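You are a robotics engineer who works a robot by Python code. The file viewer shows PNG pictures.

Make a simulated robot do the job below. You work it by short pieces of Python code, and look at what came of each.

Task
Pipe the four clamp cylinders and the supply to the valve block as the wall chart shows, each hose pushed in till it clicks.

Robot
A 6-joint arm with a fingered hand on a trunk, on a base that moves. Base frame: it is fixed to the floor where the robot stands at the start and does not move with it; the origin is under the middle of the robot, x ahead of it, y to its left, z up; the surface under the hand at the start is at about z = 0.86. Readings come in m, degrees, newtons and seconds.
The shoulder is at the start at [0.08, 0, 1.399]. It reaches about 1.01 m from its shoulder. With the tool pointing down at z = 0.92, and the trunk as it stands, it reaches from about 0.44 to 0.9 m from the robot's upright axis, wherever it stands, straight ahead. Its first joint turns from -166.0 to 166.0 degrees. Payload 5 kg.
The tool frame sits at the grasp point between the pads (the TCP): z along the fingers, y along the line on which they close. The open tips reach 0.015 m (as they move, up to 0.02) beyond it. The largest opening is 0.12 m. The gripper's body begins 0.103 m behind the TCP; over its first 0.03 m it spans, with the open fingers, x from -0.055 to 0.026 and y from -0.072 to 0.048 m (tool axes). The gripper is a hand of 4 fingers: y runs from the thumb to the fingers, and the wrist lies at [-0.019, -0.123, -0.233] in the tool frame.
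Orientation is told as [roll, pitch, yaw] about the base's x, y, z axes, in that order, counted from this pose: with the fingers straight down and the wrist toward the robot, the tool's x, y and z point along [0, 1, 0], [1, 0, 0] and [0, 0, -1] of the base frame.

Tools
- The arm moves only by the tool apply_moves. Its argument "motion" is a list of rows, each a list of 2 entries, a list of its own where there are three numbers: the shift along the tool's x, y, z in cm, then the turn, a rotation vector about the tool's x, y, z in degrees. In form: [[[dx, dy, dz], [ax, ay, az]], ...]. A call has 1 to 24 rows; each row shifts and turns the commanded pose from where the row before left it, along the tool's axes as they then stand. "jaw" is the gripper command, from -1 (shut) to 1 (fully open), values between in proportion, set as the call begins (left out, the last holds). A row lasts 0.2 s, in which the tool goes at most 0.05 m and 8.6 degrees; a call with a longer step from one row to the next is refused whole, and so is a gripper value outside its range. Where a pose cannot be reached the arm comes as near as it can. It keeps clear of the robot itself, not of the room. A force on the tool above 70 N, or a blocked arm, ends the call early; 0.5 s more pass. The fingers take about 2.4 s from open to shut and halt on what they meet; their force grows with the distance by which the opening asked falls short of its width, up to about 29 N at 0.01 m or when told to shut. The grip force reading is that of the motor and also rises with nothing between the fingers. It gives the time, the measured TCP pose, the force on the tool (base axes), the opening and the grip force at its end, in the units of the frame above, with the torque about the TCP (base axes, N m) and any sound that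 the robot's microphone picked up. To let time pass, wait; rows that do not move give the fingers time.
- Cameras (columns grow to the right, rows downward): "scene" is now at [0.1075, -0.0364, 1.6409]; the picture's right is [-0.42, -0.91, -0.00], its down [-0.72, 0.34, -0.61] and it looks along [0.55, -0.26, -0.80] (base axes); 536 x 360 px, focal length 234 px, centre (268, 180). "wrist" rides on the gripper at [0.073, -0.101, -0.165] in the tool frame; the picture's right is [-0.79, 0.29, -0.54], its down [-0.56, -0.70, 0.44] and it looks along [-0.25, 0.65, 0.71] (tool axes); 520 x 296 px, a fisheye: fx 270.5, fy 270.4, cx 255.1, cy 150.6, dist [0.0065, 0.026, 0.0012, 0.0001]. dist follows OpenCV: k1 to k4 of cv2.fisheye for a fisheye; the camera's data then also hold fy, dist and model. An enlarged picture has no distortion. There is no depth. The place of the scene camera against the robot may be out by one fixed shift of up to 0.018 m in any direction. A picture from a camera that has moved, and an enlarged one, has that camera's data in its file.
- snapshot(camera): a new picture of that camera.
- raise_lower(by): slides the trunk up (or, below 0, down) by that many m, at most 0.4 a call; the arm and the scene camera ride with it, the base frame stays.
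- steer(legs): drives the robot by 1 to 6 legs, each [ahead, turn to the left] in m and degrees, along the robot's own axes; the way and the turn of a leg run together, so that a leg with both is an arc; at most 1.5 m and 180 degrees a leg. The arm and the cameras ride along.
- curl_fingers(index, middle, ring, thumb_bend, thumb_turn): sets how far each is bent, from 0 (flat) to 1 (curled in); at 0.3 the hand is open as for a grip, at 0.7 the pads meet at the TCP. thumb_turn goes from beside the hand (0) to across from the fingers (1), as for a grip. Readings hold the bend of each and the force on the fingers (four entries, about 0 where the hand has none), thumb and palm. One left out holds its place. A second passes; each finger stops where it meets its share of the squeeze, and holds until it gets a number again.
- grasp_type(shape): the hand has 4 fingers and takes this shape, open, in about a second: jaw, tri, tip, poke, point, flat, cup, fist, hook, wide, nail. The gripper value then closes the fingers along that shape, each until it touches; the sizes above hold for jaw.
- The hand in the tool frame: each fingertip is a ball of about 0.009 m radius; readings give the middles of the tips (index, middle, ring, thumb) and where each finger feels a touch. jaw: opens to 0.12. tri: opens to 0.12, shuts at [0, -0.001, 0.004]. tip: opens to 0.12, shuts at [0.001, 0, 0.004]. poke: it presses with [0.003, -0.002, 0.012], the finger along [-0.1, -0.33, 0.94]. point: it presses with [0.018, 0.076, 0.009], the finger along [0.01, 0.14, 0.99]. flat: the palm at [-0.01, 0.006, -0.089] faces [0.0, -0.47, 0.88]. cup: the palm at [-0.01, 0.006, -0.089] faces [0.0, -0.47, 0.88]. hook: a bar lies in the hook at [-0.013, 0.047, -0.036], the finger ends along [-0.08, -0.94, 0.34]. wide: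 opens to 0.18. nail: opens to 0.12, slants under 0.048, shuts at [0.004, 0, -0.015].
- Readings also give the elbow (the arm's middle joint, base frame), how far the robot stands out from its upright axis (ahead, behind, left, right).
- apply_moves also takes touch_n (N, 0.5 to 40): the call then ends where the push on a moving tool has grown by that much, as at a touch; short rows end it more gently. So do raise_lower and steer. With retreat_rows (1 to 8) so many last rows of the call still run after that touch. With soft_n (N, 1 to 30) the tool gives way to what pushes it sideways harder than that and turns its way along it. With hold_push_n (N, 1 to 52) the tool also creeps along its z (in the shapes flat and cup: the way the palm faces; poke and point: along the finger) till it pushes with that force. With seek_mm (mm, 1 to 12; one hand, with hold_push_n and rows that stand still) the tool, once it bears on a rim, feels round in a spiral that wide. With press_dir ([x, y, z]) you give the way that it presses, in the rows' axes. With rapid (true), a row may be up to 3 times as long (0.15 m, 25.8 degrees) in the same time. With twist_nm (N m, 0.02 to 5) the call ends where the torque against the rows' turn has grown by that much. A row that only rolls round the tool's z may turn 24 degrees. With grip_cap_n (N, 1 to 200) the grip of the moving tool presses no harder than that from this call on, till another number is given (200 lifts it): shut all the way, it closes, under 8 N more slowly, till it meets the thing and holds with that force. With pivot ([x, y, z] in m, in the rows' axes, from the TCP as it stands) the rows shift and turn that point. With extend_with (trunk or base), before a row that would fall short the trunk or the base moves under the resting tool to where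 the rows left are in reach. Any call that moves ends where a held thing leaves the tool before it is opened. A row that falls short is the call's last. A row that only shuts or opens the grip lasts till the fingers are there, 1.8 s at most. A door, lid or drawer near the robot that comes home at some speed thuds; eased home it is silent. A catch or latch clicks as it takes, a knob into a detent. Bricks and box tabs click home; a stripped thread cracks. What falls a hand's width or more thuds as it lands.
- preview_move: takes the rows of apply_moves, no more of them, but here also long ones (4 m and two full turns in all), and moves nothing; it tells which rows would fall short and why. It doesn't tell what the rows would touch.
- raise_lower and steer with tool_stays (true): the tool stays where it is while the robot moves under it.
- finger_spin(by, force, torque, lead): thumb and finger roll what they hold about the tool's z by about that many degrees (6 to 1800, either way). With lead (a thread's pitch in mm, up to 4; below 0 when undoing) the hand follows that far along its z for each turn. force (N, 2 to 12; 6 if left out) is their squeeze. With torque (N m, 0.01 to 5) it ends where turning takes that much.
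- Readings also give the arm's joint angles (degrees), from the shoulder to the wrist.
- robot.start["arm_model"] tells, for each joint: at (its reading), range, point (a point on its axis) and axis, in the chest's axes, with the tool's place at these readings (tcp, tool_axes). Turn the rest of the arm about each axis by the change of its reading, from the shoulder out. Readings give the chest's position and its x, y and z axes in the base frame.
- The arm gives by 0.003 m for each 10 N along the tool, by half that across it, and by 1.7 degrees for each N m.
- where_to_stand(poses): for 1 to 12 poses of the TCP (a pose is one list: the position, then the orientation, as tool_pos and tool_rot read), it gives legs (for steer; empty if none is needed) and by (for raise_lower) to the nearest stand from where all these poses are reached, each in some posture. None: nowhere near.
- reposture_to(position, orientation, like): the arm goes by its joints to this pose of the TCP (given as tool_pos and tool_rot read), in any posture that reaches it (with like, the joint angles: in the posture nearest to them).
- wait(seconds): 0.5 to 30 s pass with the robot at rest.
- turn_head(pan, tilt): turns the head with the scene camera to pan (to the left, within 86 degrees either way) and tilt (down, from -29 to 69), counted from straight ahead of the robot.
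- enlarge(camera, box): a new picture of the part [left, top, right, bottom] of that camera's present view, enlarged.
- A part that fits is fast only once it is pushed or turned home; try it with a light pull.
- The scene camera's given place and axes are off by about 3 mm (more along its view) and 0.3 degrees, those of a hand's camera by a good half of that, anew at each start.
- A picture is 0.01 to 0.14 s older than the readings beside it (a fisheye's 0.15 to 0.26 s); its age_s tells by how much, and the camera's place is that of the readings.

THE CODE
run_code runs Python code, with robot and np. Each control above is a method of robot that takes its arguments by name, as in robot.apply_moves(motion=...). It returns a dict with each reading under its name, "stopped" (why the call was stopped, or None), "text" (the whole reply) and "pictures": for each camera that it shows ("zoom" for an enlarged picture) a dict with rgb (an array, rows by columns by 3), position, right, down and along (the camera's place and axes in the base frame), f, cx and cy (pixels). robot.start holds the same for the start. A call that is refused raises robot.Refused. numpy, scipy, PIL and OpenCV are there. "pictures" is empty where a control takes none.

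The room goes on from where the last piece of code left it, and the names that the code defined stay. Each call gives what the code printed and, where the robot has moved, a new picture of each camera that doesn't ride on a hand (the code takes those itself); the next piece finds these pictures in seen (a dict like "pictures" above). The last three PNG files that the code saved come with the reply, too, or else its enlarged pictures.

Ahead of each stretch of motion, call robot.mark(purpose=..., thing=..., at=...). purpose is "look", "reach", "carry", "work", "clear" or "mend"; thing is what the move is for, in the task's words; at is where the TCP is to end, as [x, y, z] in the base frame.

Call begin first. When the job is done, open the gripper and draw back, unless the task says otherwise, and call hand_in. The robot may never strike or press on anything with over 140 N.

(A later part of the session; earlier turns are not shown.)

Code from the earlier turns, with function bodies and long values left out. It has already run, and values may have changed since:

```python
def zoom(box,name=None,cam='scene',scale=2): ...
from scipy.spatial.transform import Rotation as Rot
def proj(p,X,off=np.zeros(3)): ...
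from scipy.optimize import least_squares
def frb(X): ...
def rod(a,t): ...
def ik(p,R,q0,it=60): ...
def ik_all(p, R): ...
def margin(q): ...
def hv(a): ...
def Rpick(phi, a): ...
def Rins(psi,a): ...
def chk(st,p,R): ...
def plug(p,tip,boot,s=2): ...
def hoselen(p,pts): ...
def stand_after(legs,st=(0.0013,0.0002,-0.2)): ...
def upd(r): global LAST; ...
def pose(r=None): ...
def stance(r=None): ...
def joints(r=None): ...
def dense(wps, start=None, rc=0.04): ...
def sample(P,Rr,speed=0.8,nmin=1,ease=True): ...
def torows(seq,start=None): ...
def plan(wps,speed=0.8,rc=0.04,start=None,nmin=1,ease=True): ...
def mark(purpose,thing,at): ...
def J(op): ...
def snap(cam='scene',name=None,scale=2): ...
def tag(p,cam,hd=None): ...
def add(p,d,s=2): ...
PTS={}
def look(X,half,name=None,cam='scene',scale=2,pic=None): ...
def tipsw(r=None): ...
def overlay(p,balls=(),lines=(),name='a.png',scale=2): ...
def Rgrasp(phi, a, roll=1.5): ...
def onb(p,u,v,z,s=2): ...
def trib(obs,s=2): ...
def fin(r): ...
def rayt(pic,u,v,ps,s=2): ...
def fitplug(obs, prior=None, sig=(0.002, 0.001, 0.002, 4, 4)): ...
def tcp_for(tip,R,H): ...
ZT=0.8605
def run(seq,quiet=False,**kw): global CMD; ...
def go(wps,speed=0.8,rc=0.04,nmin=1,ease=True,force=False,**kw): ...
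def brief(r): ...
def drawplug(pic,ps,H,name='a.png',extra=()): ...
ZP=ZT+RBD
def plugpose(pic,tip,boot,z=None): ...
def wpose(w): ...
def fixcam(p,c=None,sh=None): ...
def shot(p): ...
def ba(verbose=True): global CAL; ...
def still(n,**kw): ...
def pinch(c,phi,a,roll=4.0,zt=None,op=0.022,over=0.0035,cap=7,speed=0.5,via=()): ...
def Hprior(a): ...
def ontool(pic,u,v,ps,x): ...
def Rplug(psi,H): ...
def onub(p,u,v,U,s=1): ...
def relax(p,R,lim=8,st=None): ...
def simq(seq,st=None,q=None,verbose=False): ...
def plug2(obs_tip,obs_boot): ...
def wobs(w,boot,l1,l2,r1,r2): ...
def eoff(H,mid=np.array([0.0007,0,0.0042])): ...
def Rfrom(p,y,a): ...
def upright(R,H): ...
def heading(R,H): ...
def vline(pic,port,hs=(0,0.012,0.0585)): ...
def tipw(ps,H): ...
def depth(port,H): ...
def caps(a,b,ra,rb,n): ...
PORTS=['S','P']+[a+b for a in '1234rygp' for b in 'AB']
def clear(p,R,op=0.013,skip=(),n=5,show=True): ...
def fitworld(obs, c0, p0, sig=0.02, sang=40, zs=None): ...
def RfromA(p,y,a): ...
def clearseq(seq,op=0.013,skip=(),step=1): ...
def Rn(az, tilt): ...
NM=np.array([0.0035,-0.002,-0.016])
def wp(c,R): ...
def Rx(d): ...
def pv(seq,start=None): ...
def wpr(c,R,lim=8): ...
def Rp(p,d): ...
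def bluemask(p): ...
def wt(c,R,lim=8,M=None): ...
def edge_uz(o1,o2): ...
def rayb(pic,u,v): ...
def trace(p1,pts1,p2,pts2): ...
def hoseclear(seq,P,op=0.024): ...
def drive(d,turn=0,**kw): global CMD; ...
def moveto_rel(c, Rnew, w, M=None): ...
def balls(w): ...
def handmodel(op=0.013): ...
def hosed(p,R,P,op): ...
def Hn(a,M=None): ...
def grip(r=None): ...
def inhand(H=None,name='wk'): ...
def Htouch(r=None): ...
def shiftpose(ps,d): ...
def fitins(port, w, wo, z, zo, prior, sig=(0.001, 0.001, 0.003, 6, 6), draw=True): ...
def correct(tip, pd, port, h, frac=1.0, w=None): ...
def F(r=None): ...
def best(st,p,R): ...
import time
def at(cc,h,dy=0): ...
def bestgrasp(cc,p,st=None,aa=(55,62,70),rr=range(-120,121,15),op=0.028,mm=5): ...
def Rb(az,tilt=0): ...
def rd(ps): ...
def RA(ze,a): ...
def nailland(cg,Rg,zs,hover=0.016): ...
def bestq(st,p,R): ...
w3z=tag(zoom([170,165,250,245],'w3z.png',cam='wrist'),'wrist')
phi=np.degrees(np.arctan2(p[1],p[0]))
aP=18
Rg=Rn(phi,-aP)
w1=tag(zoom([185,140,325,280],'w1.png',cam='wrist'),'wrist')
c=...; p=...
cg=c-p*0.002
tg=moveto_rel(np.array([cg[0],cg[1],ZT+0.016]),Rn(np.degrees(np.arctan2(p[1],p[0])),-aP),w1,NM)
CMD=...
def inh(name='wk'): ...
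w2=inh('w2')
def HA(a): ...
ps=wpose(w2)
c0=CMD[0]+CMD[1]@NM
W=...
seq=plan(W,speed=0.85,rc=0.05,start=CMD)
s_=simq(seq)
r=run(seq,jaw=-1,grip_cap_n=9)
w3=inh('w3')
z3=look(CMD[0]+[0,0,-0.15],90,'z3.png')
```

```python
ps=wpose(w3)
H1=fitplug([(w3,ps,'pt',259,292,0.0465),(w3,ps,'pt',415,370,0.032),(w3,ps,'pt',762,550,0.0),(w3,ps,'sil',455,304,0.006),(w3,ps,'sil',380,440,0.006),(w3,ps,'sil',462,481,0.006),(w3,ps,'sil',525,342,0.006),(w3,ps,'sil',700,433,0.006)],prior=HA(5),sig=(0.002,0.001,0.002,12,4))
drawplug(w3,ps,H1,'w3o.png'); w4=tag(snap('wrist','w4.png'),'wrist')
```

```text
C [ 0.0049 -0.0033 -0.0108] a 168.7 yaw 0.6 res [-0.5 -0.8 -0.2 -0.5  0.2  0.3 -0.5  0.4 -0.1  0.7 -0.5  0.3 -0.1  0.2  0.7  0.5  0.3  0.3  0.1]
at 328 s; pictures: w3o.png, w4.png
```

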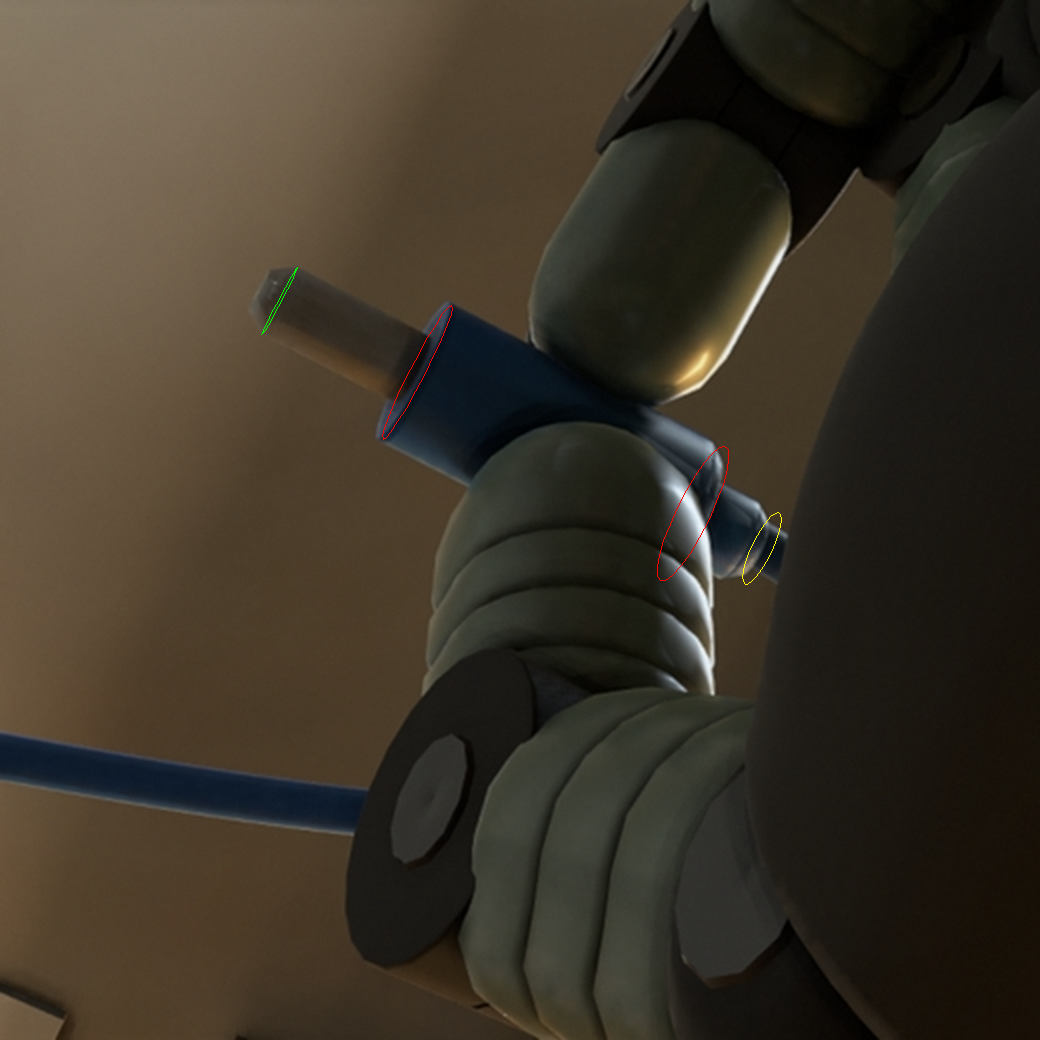

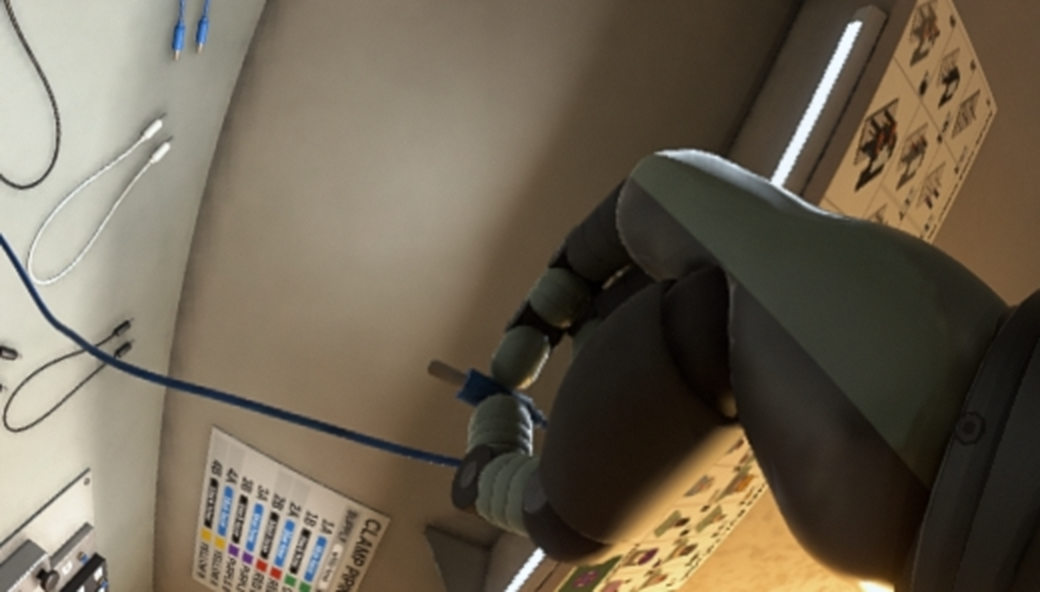

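```python
vb=stance()[1]
W=[wp([0.43,vb-0.52,1.31],RA(-52,12)),wp([0.41,vb-0.50,1.07],RA(-40,10))]
seq=plan(W,speed=0.85,rc=0.06,start=CMD); s_=simq(seq); print(s_); assert s_['margin']>0 and s_['err']<0.002
for ze in (-55,-40,-25):
    R=RA(ze,11); q=wp(PTS['pA']+[0,0,0.017],R); print(ze,best((0.142,-0.40,-90.6,1.399),*q)); clear(*q,0.012,skip=[('*','pAfit')])
r=run(seq); grip(r)
if r['opening']>0.002 and not r['stopped']:
    r=drive(vb+0.40); grip(r)
time.sleep(0.3)
w3=inh('w3'); z3=look(np.array([0.58,-0.80,0.9]),70,'z3.png')
```

```text
{'n': 12, 'margin': 10.4, 'err': 0.0, 'step': 8.6, 'elbowz': 9.0, 'wristz': 1.397, 'wall': 0.731, 'q': array([  -5. ,    3.7,  116.1,   79.7,  -88. , -143.5])}
-55 (33, array([ -50.,    4.,   93.,   55.,  -28., -139.]))
  clear: ['palm-gBfit 16', 'thumb-pBfit 16', 'index-gAfit 17', 'cam-plate 18', 'cam-table 19']
-40 (15, array([ -43.,    9.,   88.,   72.,  -48., -157.]))
  clear: ['thumb-pBfit 15', 'itip-pAblk 19', 'ttip-pAblk 20', 'palm-gBfit 20', 'cam-table 20']
-25 (7, array([ -37.,   15.,   78.,   79.,  -67., -165.]))
  clear: ['thumb-pBfit 15', 'itip-pAblk 20', 'ttip-pAblk 20', 'cam-table 20', 'index-pAblk 23']
t 331.9 p [0.4247 0.1576 1.0695] F [-0.2  0.5 -0.7] grip 3.6 q [  -5.4    3.1  116.6   79.2  -87.3 -143.6] stop: None []
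  err mm [ 0.9  0.7 -1.2] deg 0.48
  t 331.9 open 4.2 ff 4.4 0.0 4.0 palm 0.0 grip 3.6 | [  5.2   9.7 -13.9] d [-3.1 -6.7  4.7] | [  4.  -15.8 -15.9] d [-1.2  7.9  6.4]  []
  stance [  0.124  -0.377 -91.381   1.399] None t 337.7
  t 337.7 open 4.5 ff 4.4 0.0 4.2 palm 0.1 grip 3.8 | [  5.2   9.7 -13.9] d [-3.4 -6.9  5.1] | [  2.7 -14.8 -16.5] d [-0.9  7.4  7.3]  []
at 338 s; pictures: scene, w3.png, z3.png
```

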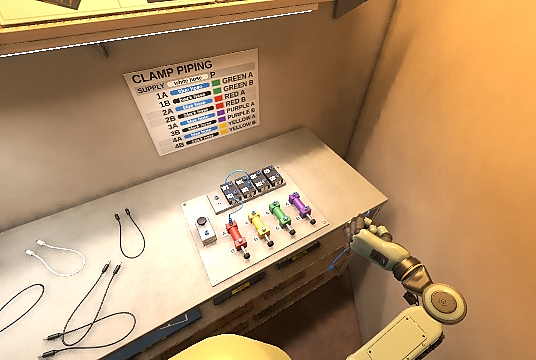

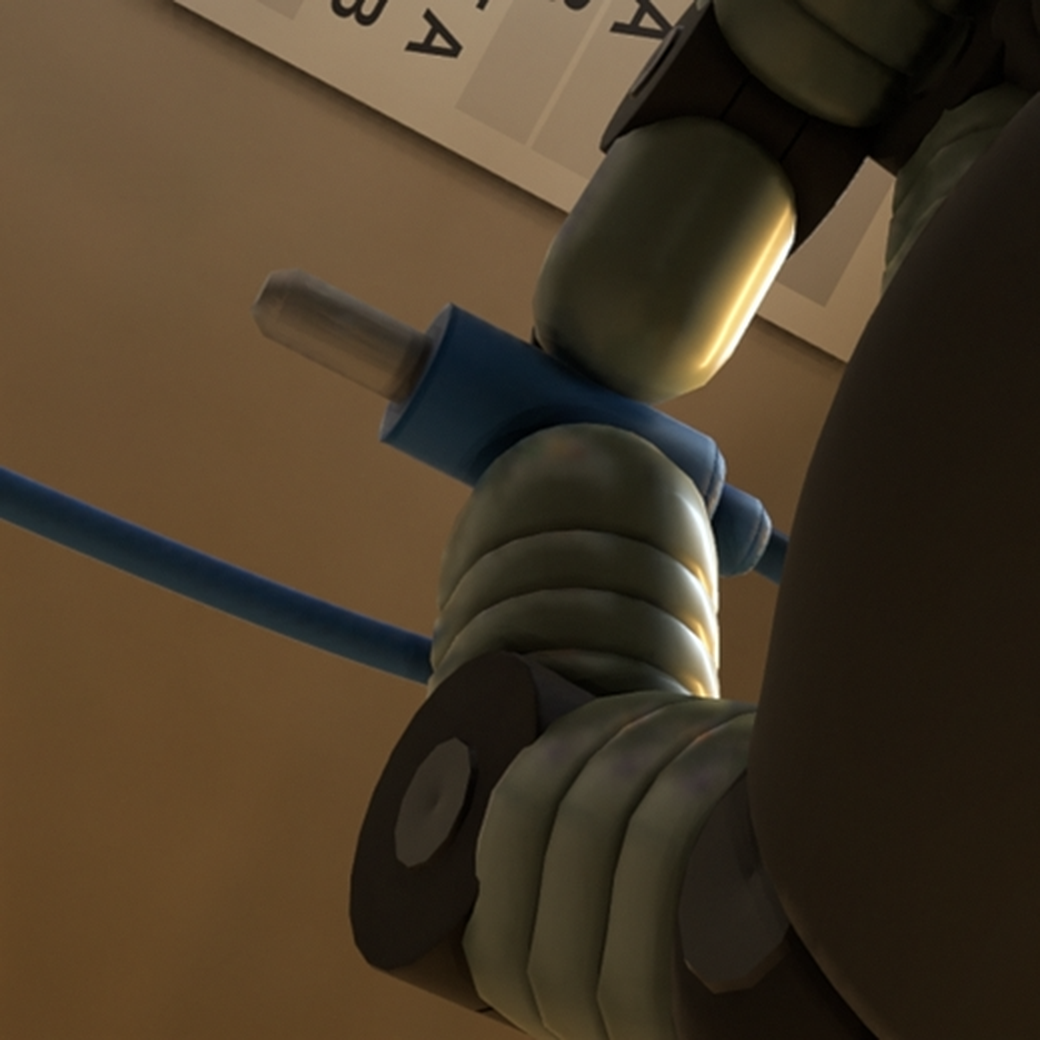

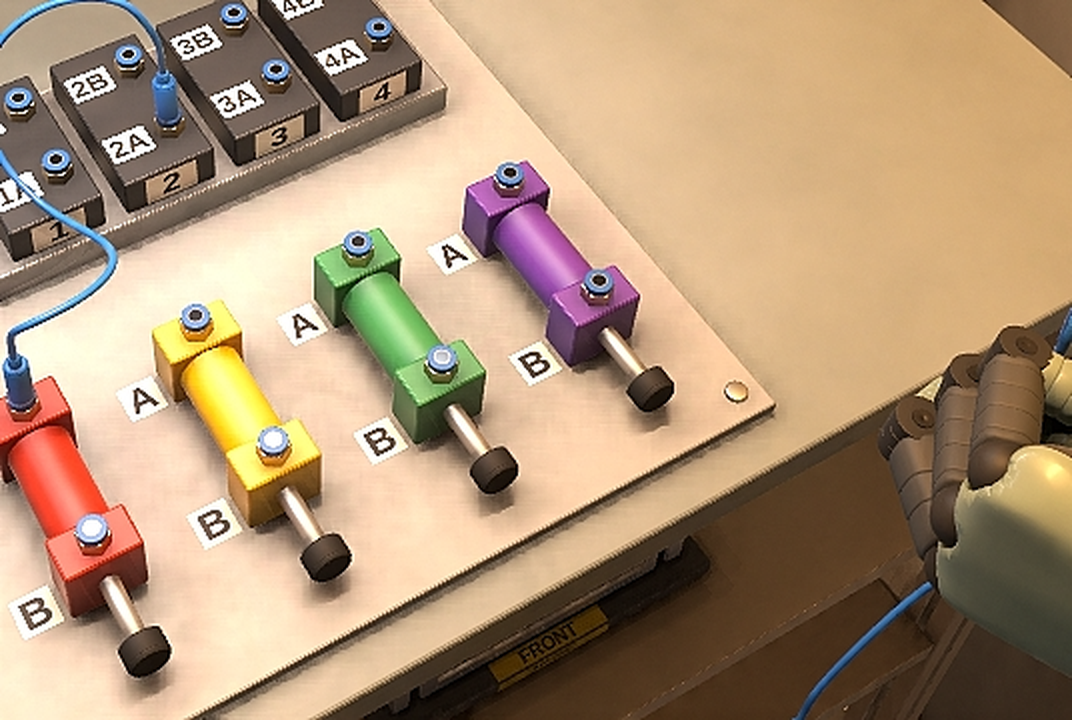

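```python
zp0=look(PTS['pA']+[0,0,0.01],32,'zp0.png')
print(proj(fixcam(zp0),frb(PTS['pA']))*2)
Hh=(H1[0],np.array([np.cos(np.radians(8)),0.02,np.sin(np.radians(8))])); Hh=(Hh[0],Hh[1]/np.linalg.norm(Hh[1]))
Ri=RA(-52,10); port=PTS['pA']
W=[wp([0.55,-0.885,1.055],RA(-46,10)),(tcp_for(port+[-0.012,-0.004,0.05],Ri,Hh),Ri),(tcp_for(port+[0,0,0.02],Ri,Hh),Ri)]
seq=plan(W,speed=0.55,rc=0.04,start=CMD); s_=simq(seq); print(s_); clearseq(seq,0.012); assert s_['margin']>0 and s_['err']<0.002
seq+=[seq[-1]]
mark('carry','blue hose to PURPLE A',W[-1][0])
r=run(seq); grip(r)
w3=tag(zoom([160,130,290,260],'w3.png',cam='wrist'),'wrist'); z3=look(PTS['pA']+[0,0,0.01],32,'z3.png')
```

```text
[531.6394 393.3284]
{'n': 14, 'margin': 28.3, 'err': 0.0, 'step': 5.0, 'elbowz': 1.03, 'wristz': 1.129, 'wall': 0.191, 'q': array([ -48.9,    8.7,   92.4,   56.7,  -33.7, -139.9])}
  min clearance 39 mm cam-grod at row 13 of 14
t 344.1 p [ 0.6843 -0.8551  0.9722] F [ 0.5 -0.1 -0.2] grip 3.7 q [ -49.1    8.8   92.8   55.6  -33.8 -138.9] stop: None []
  err mm [0.5 1.6 1.9] deg 0.21
  t 344.1 open 3.9 ff 4.5 0.0 4.9 palm 0.0 grip 3.7 | [  5.2   9.7 -13.9] d [-4.3 -7.7  5.5] | [  2.5 -14.4 -15.7] d [-0.3  6.7  6.4]  []
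at 344 s; pictures: scene, zp0.png, w3.png, z3.png
```

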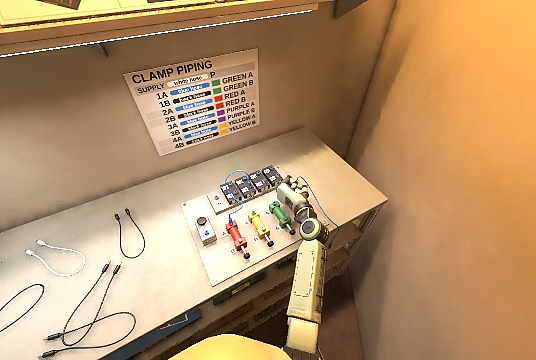

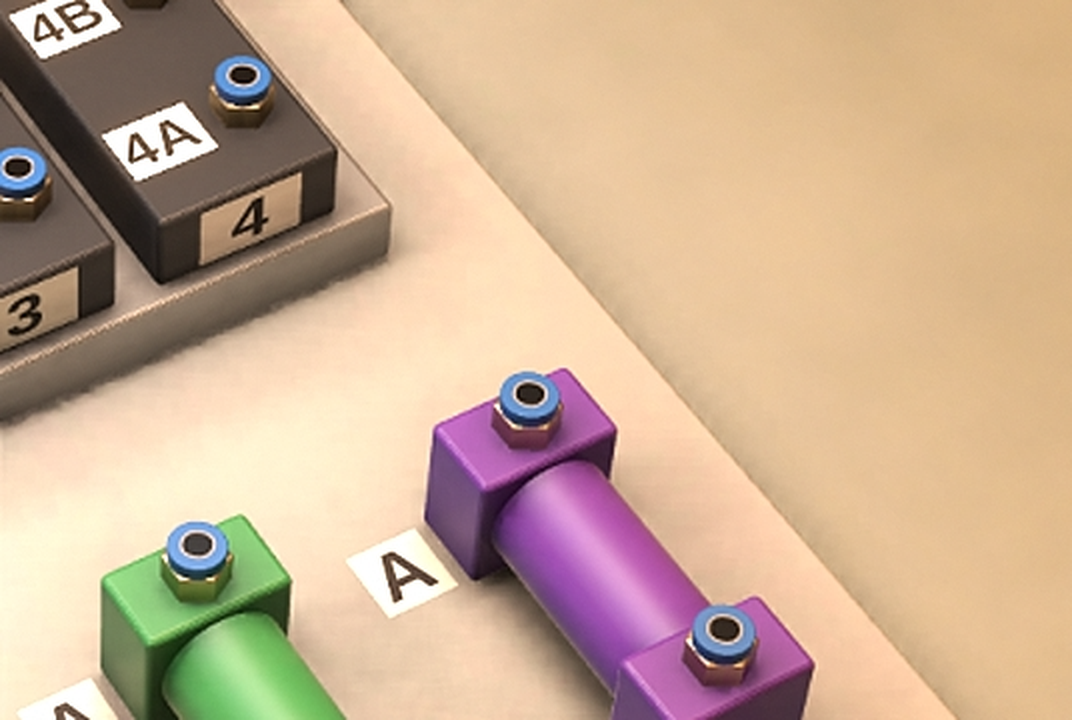

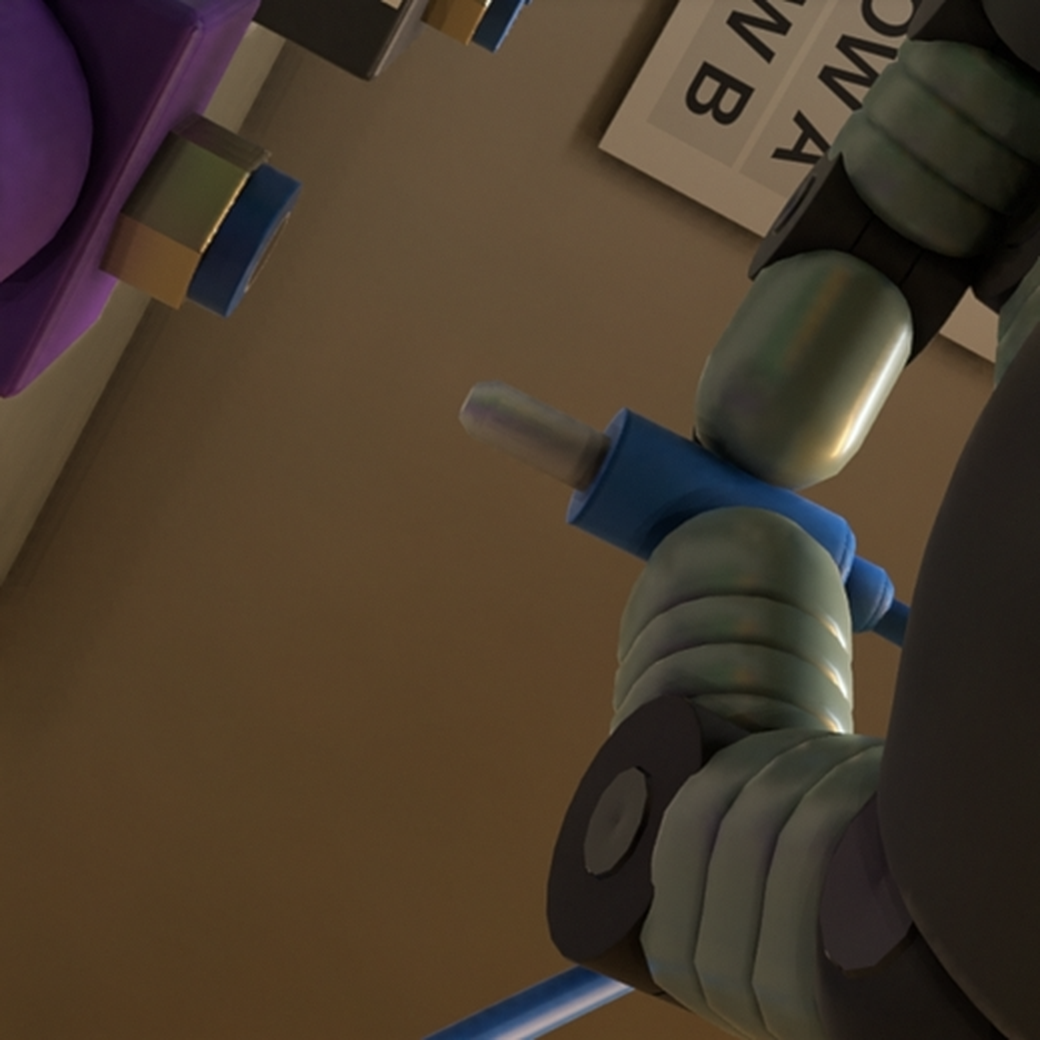

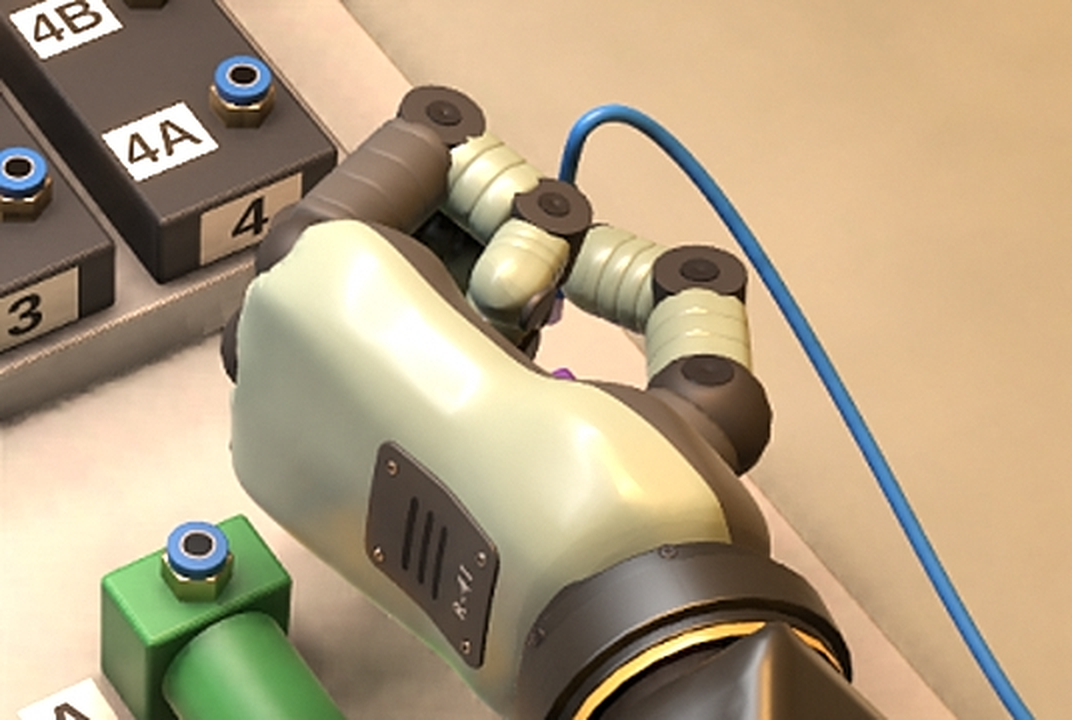

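```python
w4=tag(snap('wrist','w4.png'),'wrist'); P_,R_=wpose(w3)
def wpx(X):
    # fisheye pixel of a bench point in the full wrist picture
    q=fixcam(w4); d=frb(X)-q['position']; x,y,z=d@q['right'],d@q['down'],d@q['along']; r=np.hypot(x,y); th=np.arctan2(r,z); k=[0.0065,0.026,0.0012,0.0001]
    td=th*(1+k[0]*th**2+k[1]*th**4+k[2]*th**6+k[3]*th**8); return np.array([255.1+270.5*td*x/r,150.6+270.4*td*y/r])
for k in PORTS: print(k,np.round(wpx(PTS[k])),end='; ')
wz=tag(zoom([100,20,260,180],'wz.png',cam='wrist'),'wrist'); overlay(wz,[(PTS[k],0.007,'lime') for k in PORTS if (frb(PTS[k])-wz['position'])@wz['along']>0.03],name='wzo.png')
```

```text
S [ 398. -171.]; P [309. -55.]; 1A [306. -15.]; 1B [299.  -1.]; 2A [278.  31.]; 2B [274.  39.]; 3A [249.  82.]; 3B [249.  83.]; 4A [220. 134.]; 4B [224. 128.]; rA [ 365. -130.]; rB [ 412. -213.]; yA [317. -59.]; yB [ 357. -141.]; gA [252.  46.]; gB [253.  11.]; pA [187. 167.]; pB [146. 218.];
at 344 s; pictures: w4.png, wz.png, wzo.png
```

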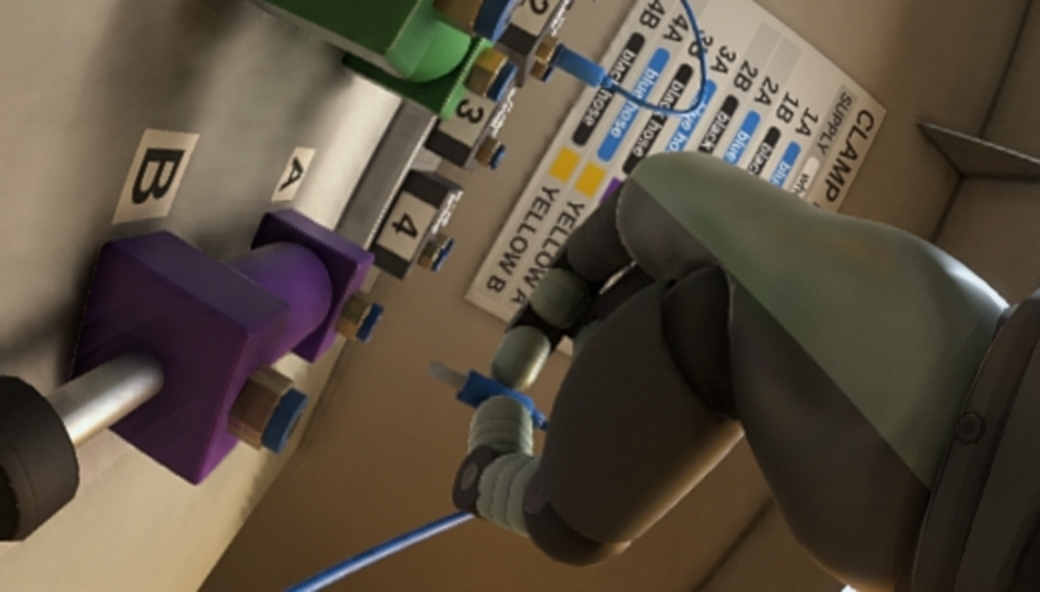

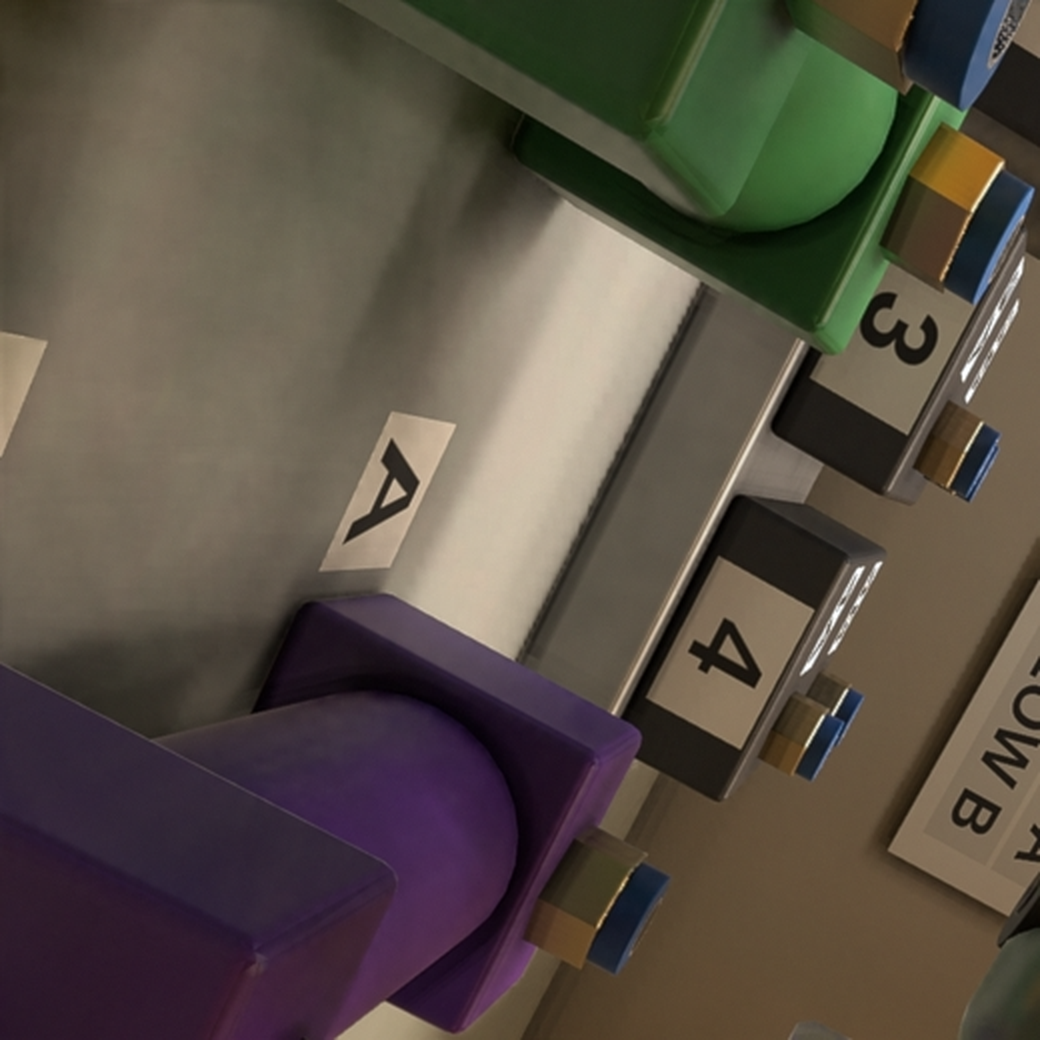

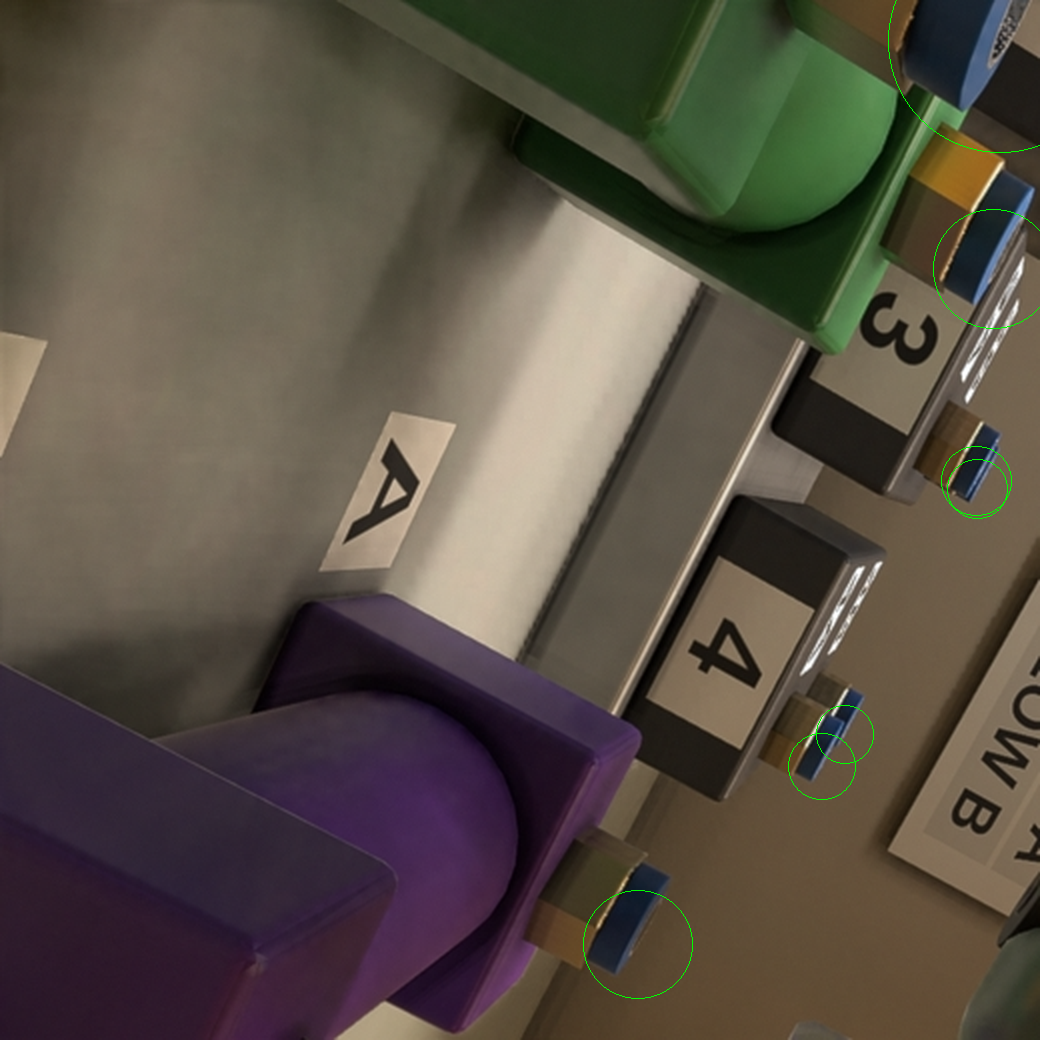

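```python
from scipy.ndimage import map_coordinates, gaussian_filter
def wzoom(X,half=43,name=None):
    c=wpx(X); x0=np.clip(c[0]-half,0,520-2*half); y0=np.clip(c[1]-half,0,296-2*half)
    return tag(zoom([round(x0),round(y0),round(x0)+2*half,round(y0)+2*half],name,cam='wrist'),'wrist')
wa=wzoom(PTS['pA']+[0,0,0.02],43,'wa.png'); wb=wzoom(PTS['pB'],43,'wb.png'); wc=wzoom(PTS['gA'],43,'wc.png'); print(wa['f'],wa['rgb'].shape)
```

```text
1542.8 (520, 520, 3)
at 344 s; pictures: wa.png, wb.png, wc.png
```

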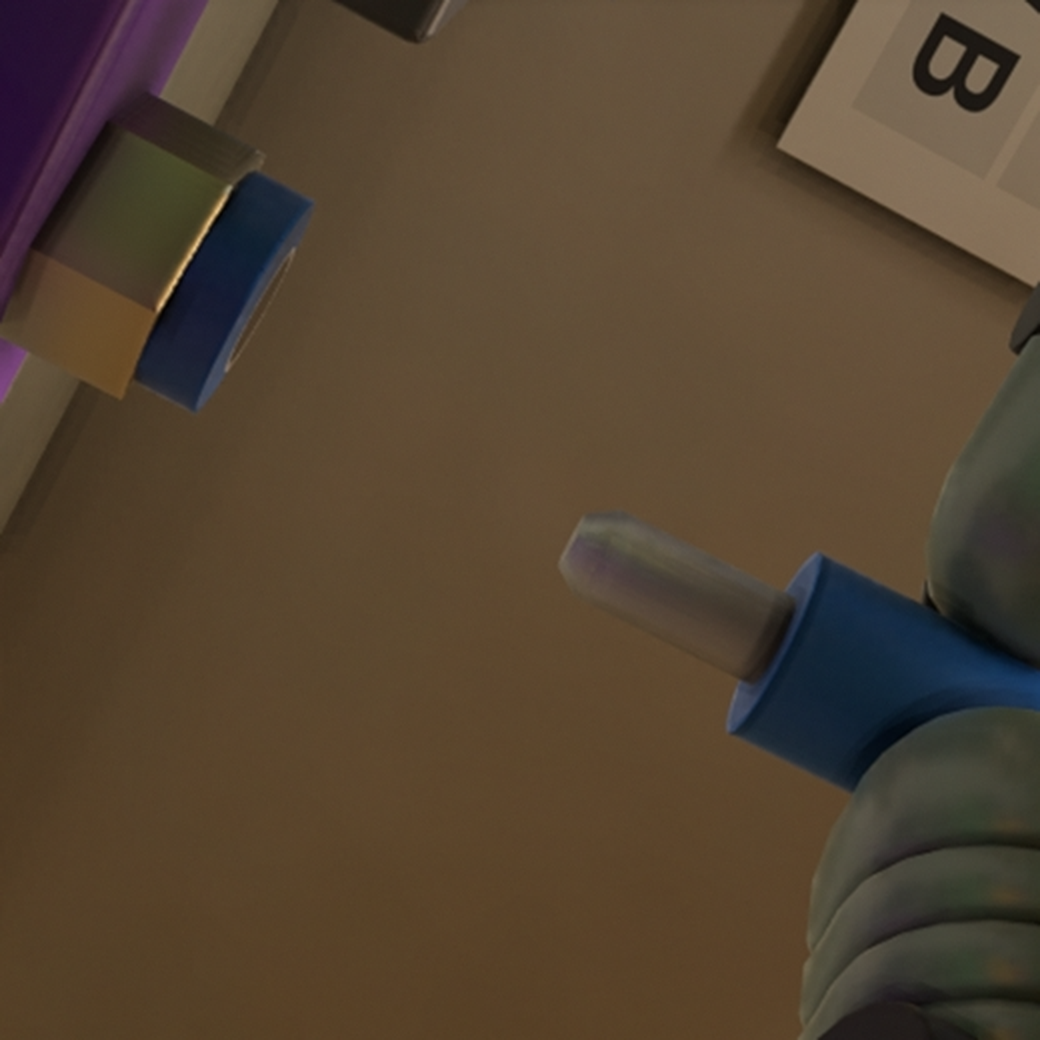

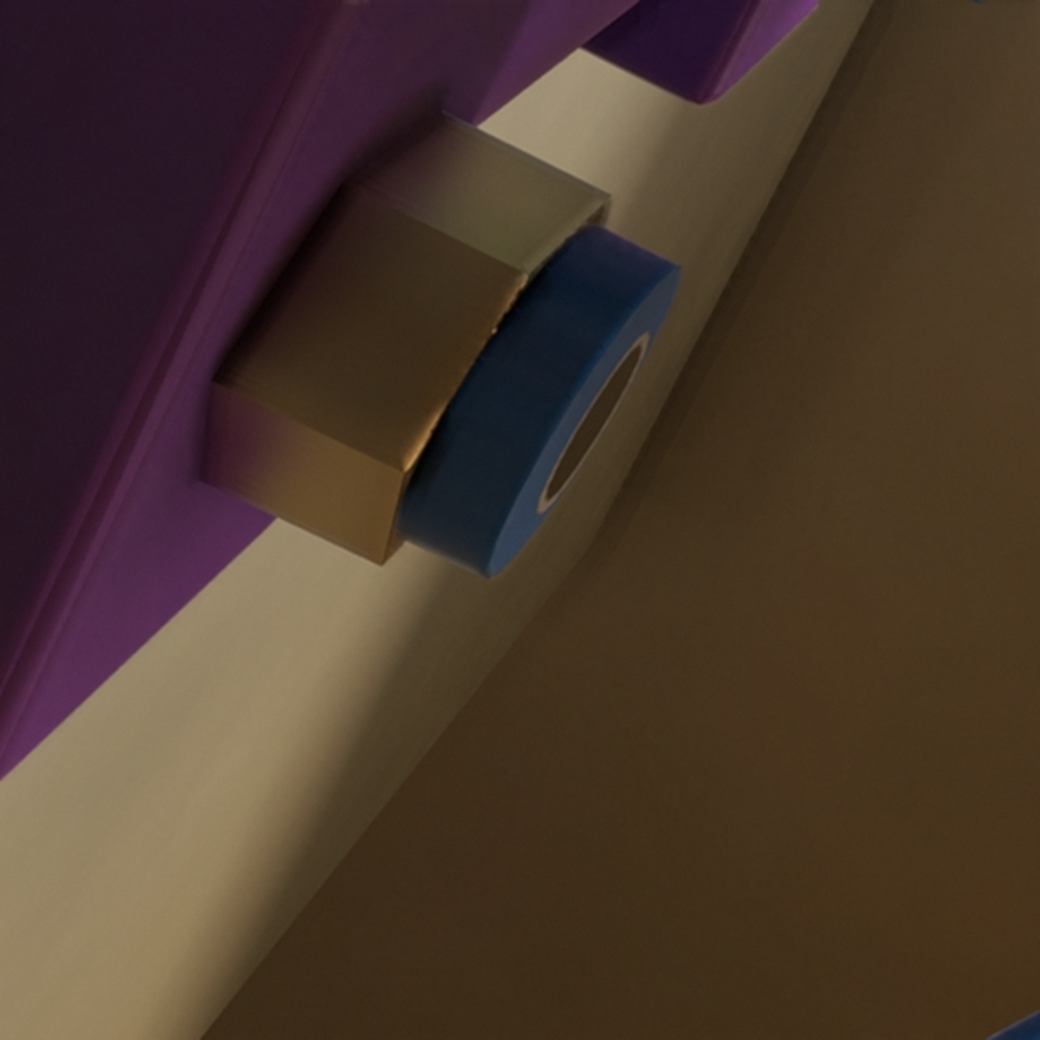

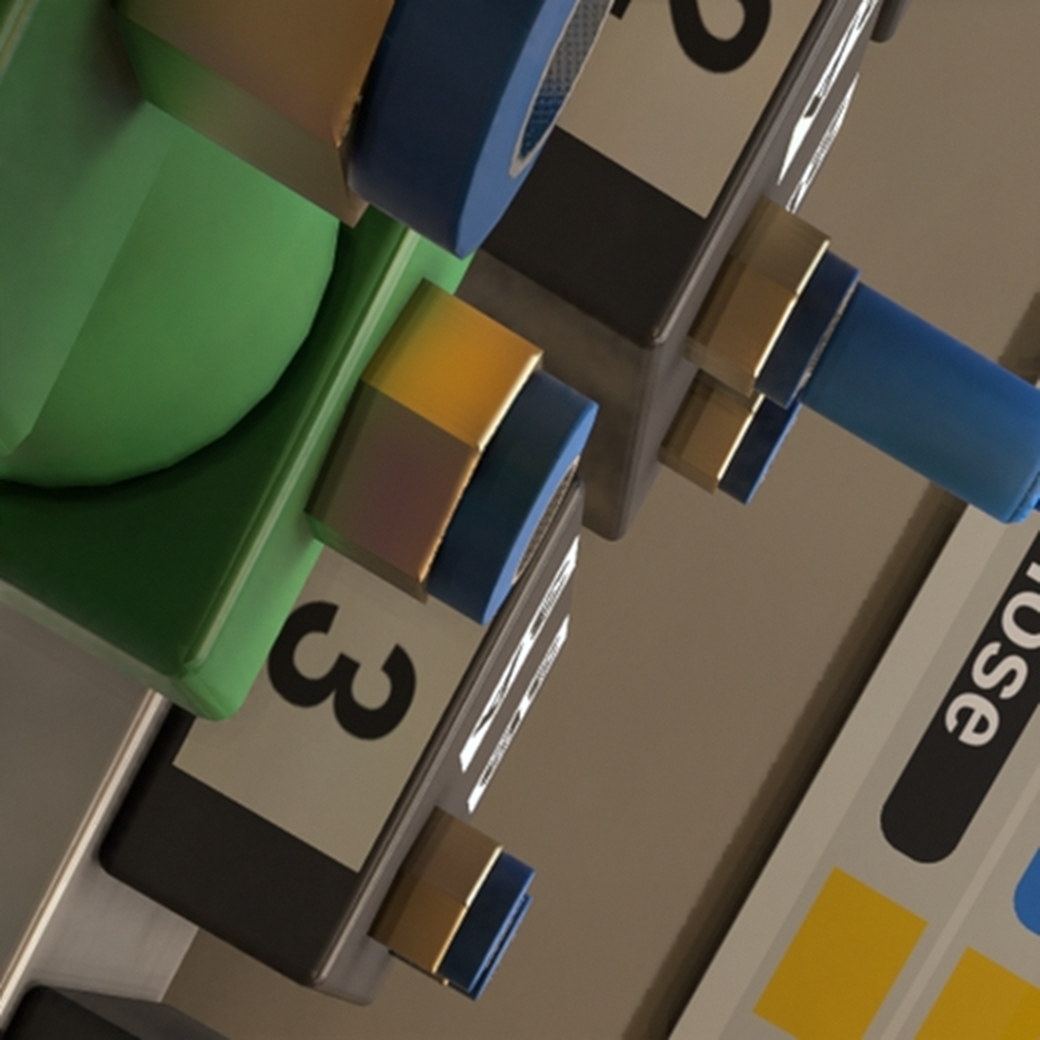

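```python
def resect(obs,sig_t=0.003,sig_r=0.5,sp=0.0004,show=True):
    RS=[(*rayb(pic,u,v),PTS[k]) for pic,k,u,v in obs]; o0=RS[0][0]
    def f(x):
        Rr=Rot.from_rotvec(x[3:]).as_matrix(); r=list(x[:3]/sig_t)+list(x[3:]/np.radians(sig_r))
        for o,d,X in RS: r+=list(np.cross(X-(o+x[:3]),Rr@d)/sp)
        return np.array(r)
    s=least_squares(f,np.zeros(6),x_scale=[.001]*3+[.005]*3); cov=np.linalg.pinv(s.jac.T@s.jac)
    if show: print('cam shift mm',np.round(s.x[:3]*1000,1),'sd',np.round(np.sqrt(np.diag(cov))[:3]*1000,1),'rot deg',np.round(np.degrees(s.x[3:]),2),'res',np.round(np.linalg.norm(s.fun[6:].reshape(-1,3),axis=1)*sp*1000,1))
    Rr=Rot.from_rotvec(s.x[3:]).as_matrix()
    return lambda X: o0+s.x[:3]+Rr@(X-o0),Rr
Tf,Rr=resect([(wa,'pA',260,310),(wb,'pB',594,424),(wc,'gA',546,524),(wc,'2A',829,340),(wc,'3A',503,931),(wz,'4A',829,752)])
def edge(pic,a,b,n=9,w=7):
    # subpixel edge points along the segment a-b (2x pixel coords)
    im=gaussian_filter(pic['rgb'].astype(float),(0.6,0.6,0)); a=np.array(a,float); b=np.array(b,float); t=(b-a)/np.linalg.norm(b-a); nn=np.array([-t[1],t[0]]); out=[]
    ss=np.arange(-w,w+0.01,0.25)
    for k in np.linspace(0,1,n):
        q=a+(b-a)*k; pts=(q[None]+ss[:,None]*nn[None])/2-0.5
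        pr=np.mean([np.stack([map_coordinates(im[...,c],[pts[:,1]+j*t[1],pts[:,0]+j*t[0]],order=3,mode='nearest') for c in range(3)],1) for j in (-1,0,1)],0)
        d=pr[-1]-pr[0]; g=np.gradient(pr@d/np.linalg.norm(d)); g=np.clip(g-0.3*g.max(),0,None); out.append(q+nn*(g@ss/g.sum()))
    return np.array(out)
def width(pic,e1,e2):
    E1=edge(pic,*e1); E2=edge(pic,*e2); D1=np.array([rayb(pic,*q)[1] for q in E1]); D2=np.array([rayb(pic,*q)[1] for q in E2])
    n2=np.linalg.svd(D2)[2][-1]; n1=np.linalg.svd(D1)[2][-1]
    return (abs(np.mean(D1@n2))+abs(np.mean(D2@n1)))/2,E1,E2
wc_,_,_=width(wa,((266,176),(306,196)),((146,385),(188,407))); wp_,E1,E2=width(wa,((830,557),(910,598)),((738,737),(838,786)))
o=rayb(wa,0,0)[0]; dport=np.linalg.norm(PTS['pA']-Tf(o)); print('collar ang',wc_,'D',wc_*dport,'dist',dport,'plug ang',wp_,'dist if 12mm',0.012/wp_)
wb_,_,_=width(wb,((612,231),(672,261)),((412,539),(480,573))); print('pB D',wb_*np.linalg.norm(PTS['pB']-Tf(o)))
w2_,_,_=width(wc,((872,287),(960,335)),((812,408),(930,473))); print('2A plug D',w2_*np.linalg.norm(PTS['2A']+[0,0,0.008]-Tf(o)))
ps=wpose(wa); P_,R_=ps
H2=fitplug([(wa,ps,'pt',572,541,0.0465),(wa,ps,'pt',773,642,0.032),(w3,ps,'pt',884,612,0.0)]+[(wa,ps,'sil',*q,0.006) for q in list(E1[::4])+list(E2[::4])],prior=Hh,sig=(0.002,0.001,0.002,5,4))
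tip=Tf(tipw(ps,H2)); print('tip-port',np.round((tip-PTS['pA'])*1000,1),'dir',Rr@R_@H2[1],'model dist to s=27',np.linalg.norm(P_+R_@(H2[0]+H2[1]*0.009)-o)); drawplug(wa,ps,H2,'wao.png')
```

```text
cam shift mm [ 0.4 -1.1 -0.1] sd [0.6 0.7 0.6] rot deg [-0.27 -0.01 -0.44] res [0.  0.2 0.3 0.4 0.3 0.1]
collar ang 0.07414193623006268 D 0.014238887222875769 dist 0.19204903387864666 plug ang 0.06252552674915982 dist if 12mm 0.19192161384168185
pB D 0.014285400035297859
2A plug D 0.012304831419026255
C [ 0.005  -0.0035 -0.0105] a 170.1 yaw -0.4 res [-0.1 -0.2  0.1 -0.4 -0.4  0.3 -0.7  0.5  0.2  0.9 -0.5  0.2 -0.1  0.1  0.3  0.4  0.6  0.3  0.2  0.2]
tip-port [ 0.1 -3.7 23. ] dir [-0.0124 -0.0066 -0.9999] model dist to s=27 0.19523570981151162
at 344 s; pictures: wao.png
```

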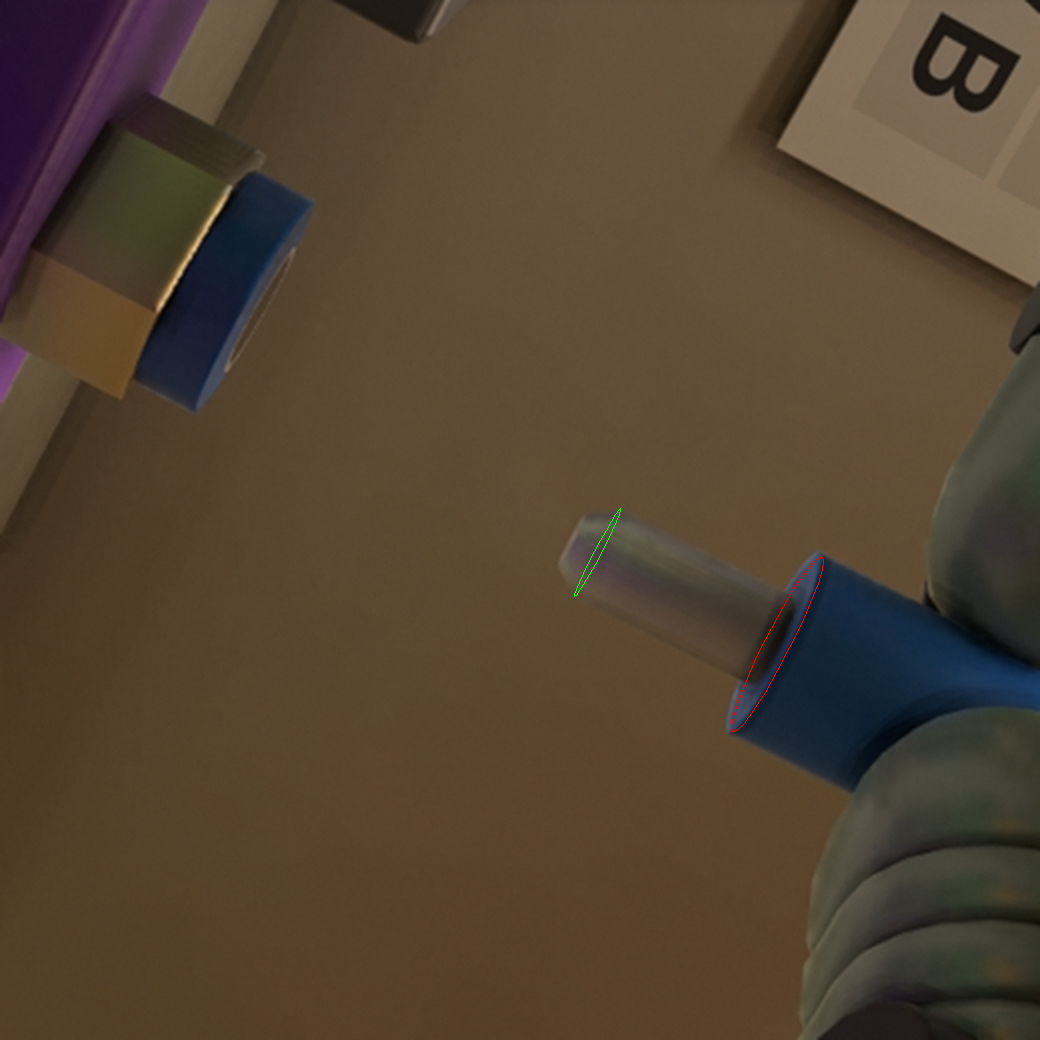

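```python
HH=H2; port=PTS['pA']
tg=(CMD[0]+(port+[0,0,0.003]-tip),CMD[1])
mark('work','blue hose into PURPLE A',tg[0]-[0,0,0.017])
seq=plan([tg],speed=0.2,start=CMD); r=run(seq+[seq[-1]]); grip(r)
w4=tag(snap('wrist'),'wrist'); wa=wzoom(PTS['pA']+[0,0,0.012],43,'wa.png'); wb=wzoom(PTS['pB'],43,'wb.png'); wc=wzoom(PTS['gA'],43,'wc.png')
```

```text
t 345.3 p [ 0.6853 -0.8517  0.9511] F [-0.5  0.1 -0.7] grip 4.1 q [ -49.5    8.4   89.7   59.9  -31.7 -144. ] stop: None []
  err mm [1.7 1.2 0.7] deg 0.20
  t 345.3 open 4.2 ff 4.2 0.0 4.5 palm 0.0 grip 4.1 | [  5.2   9.7 -13.9] d [-4.  -6.3  6.4] | [  2.5 -14.4 -15.7] d [-0.1  7.3  6. ]  []
at 345 s; pictures: scene, wa.png, wb.png, wc.png
```

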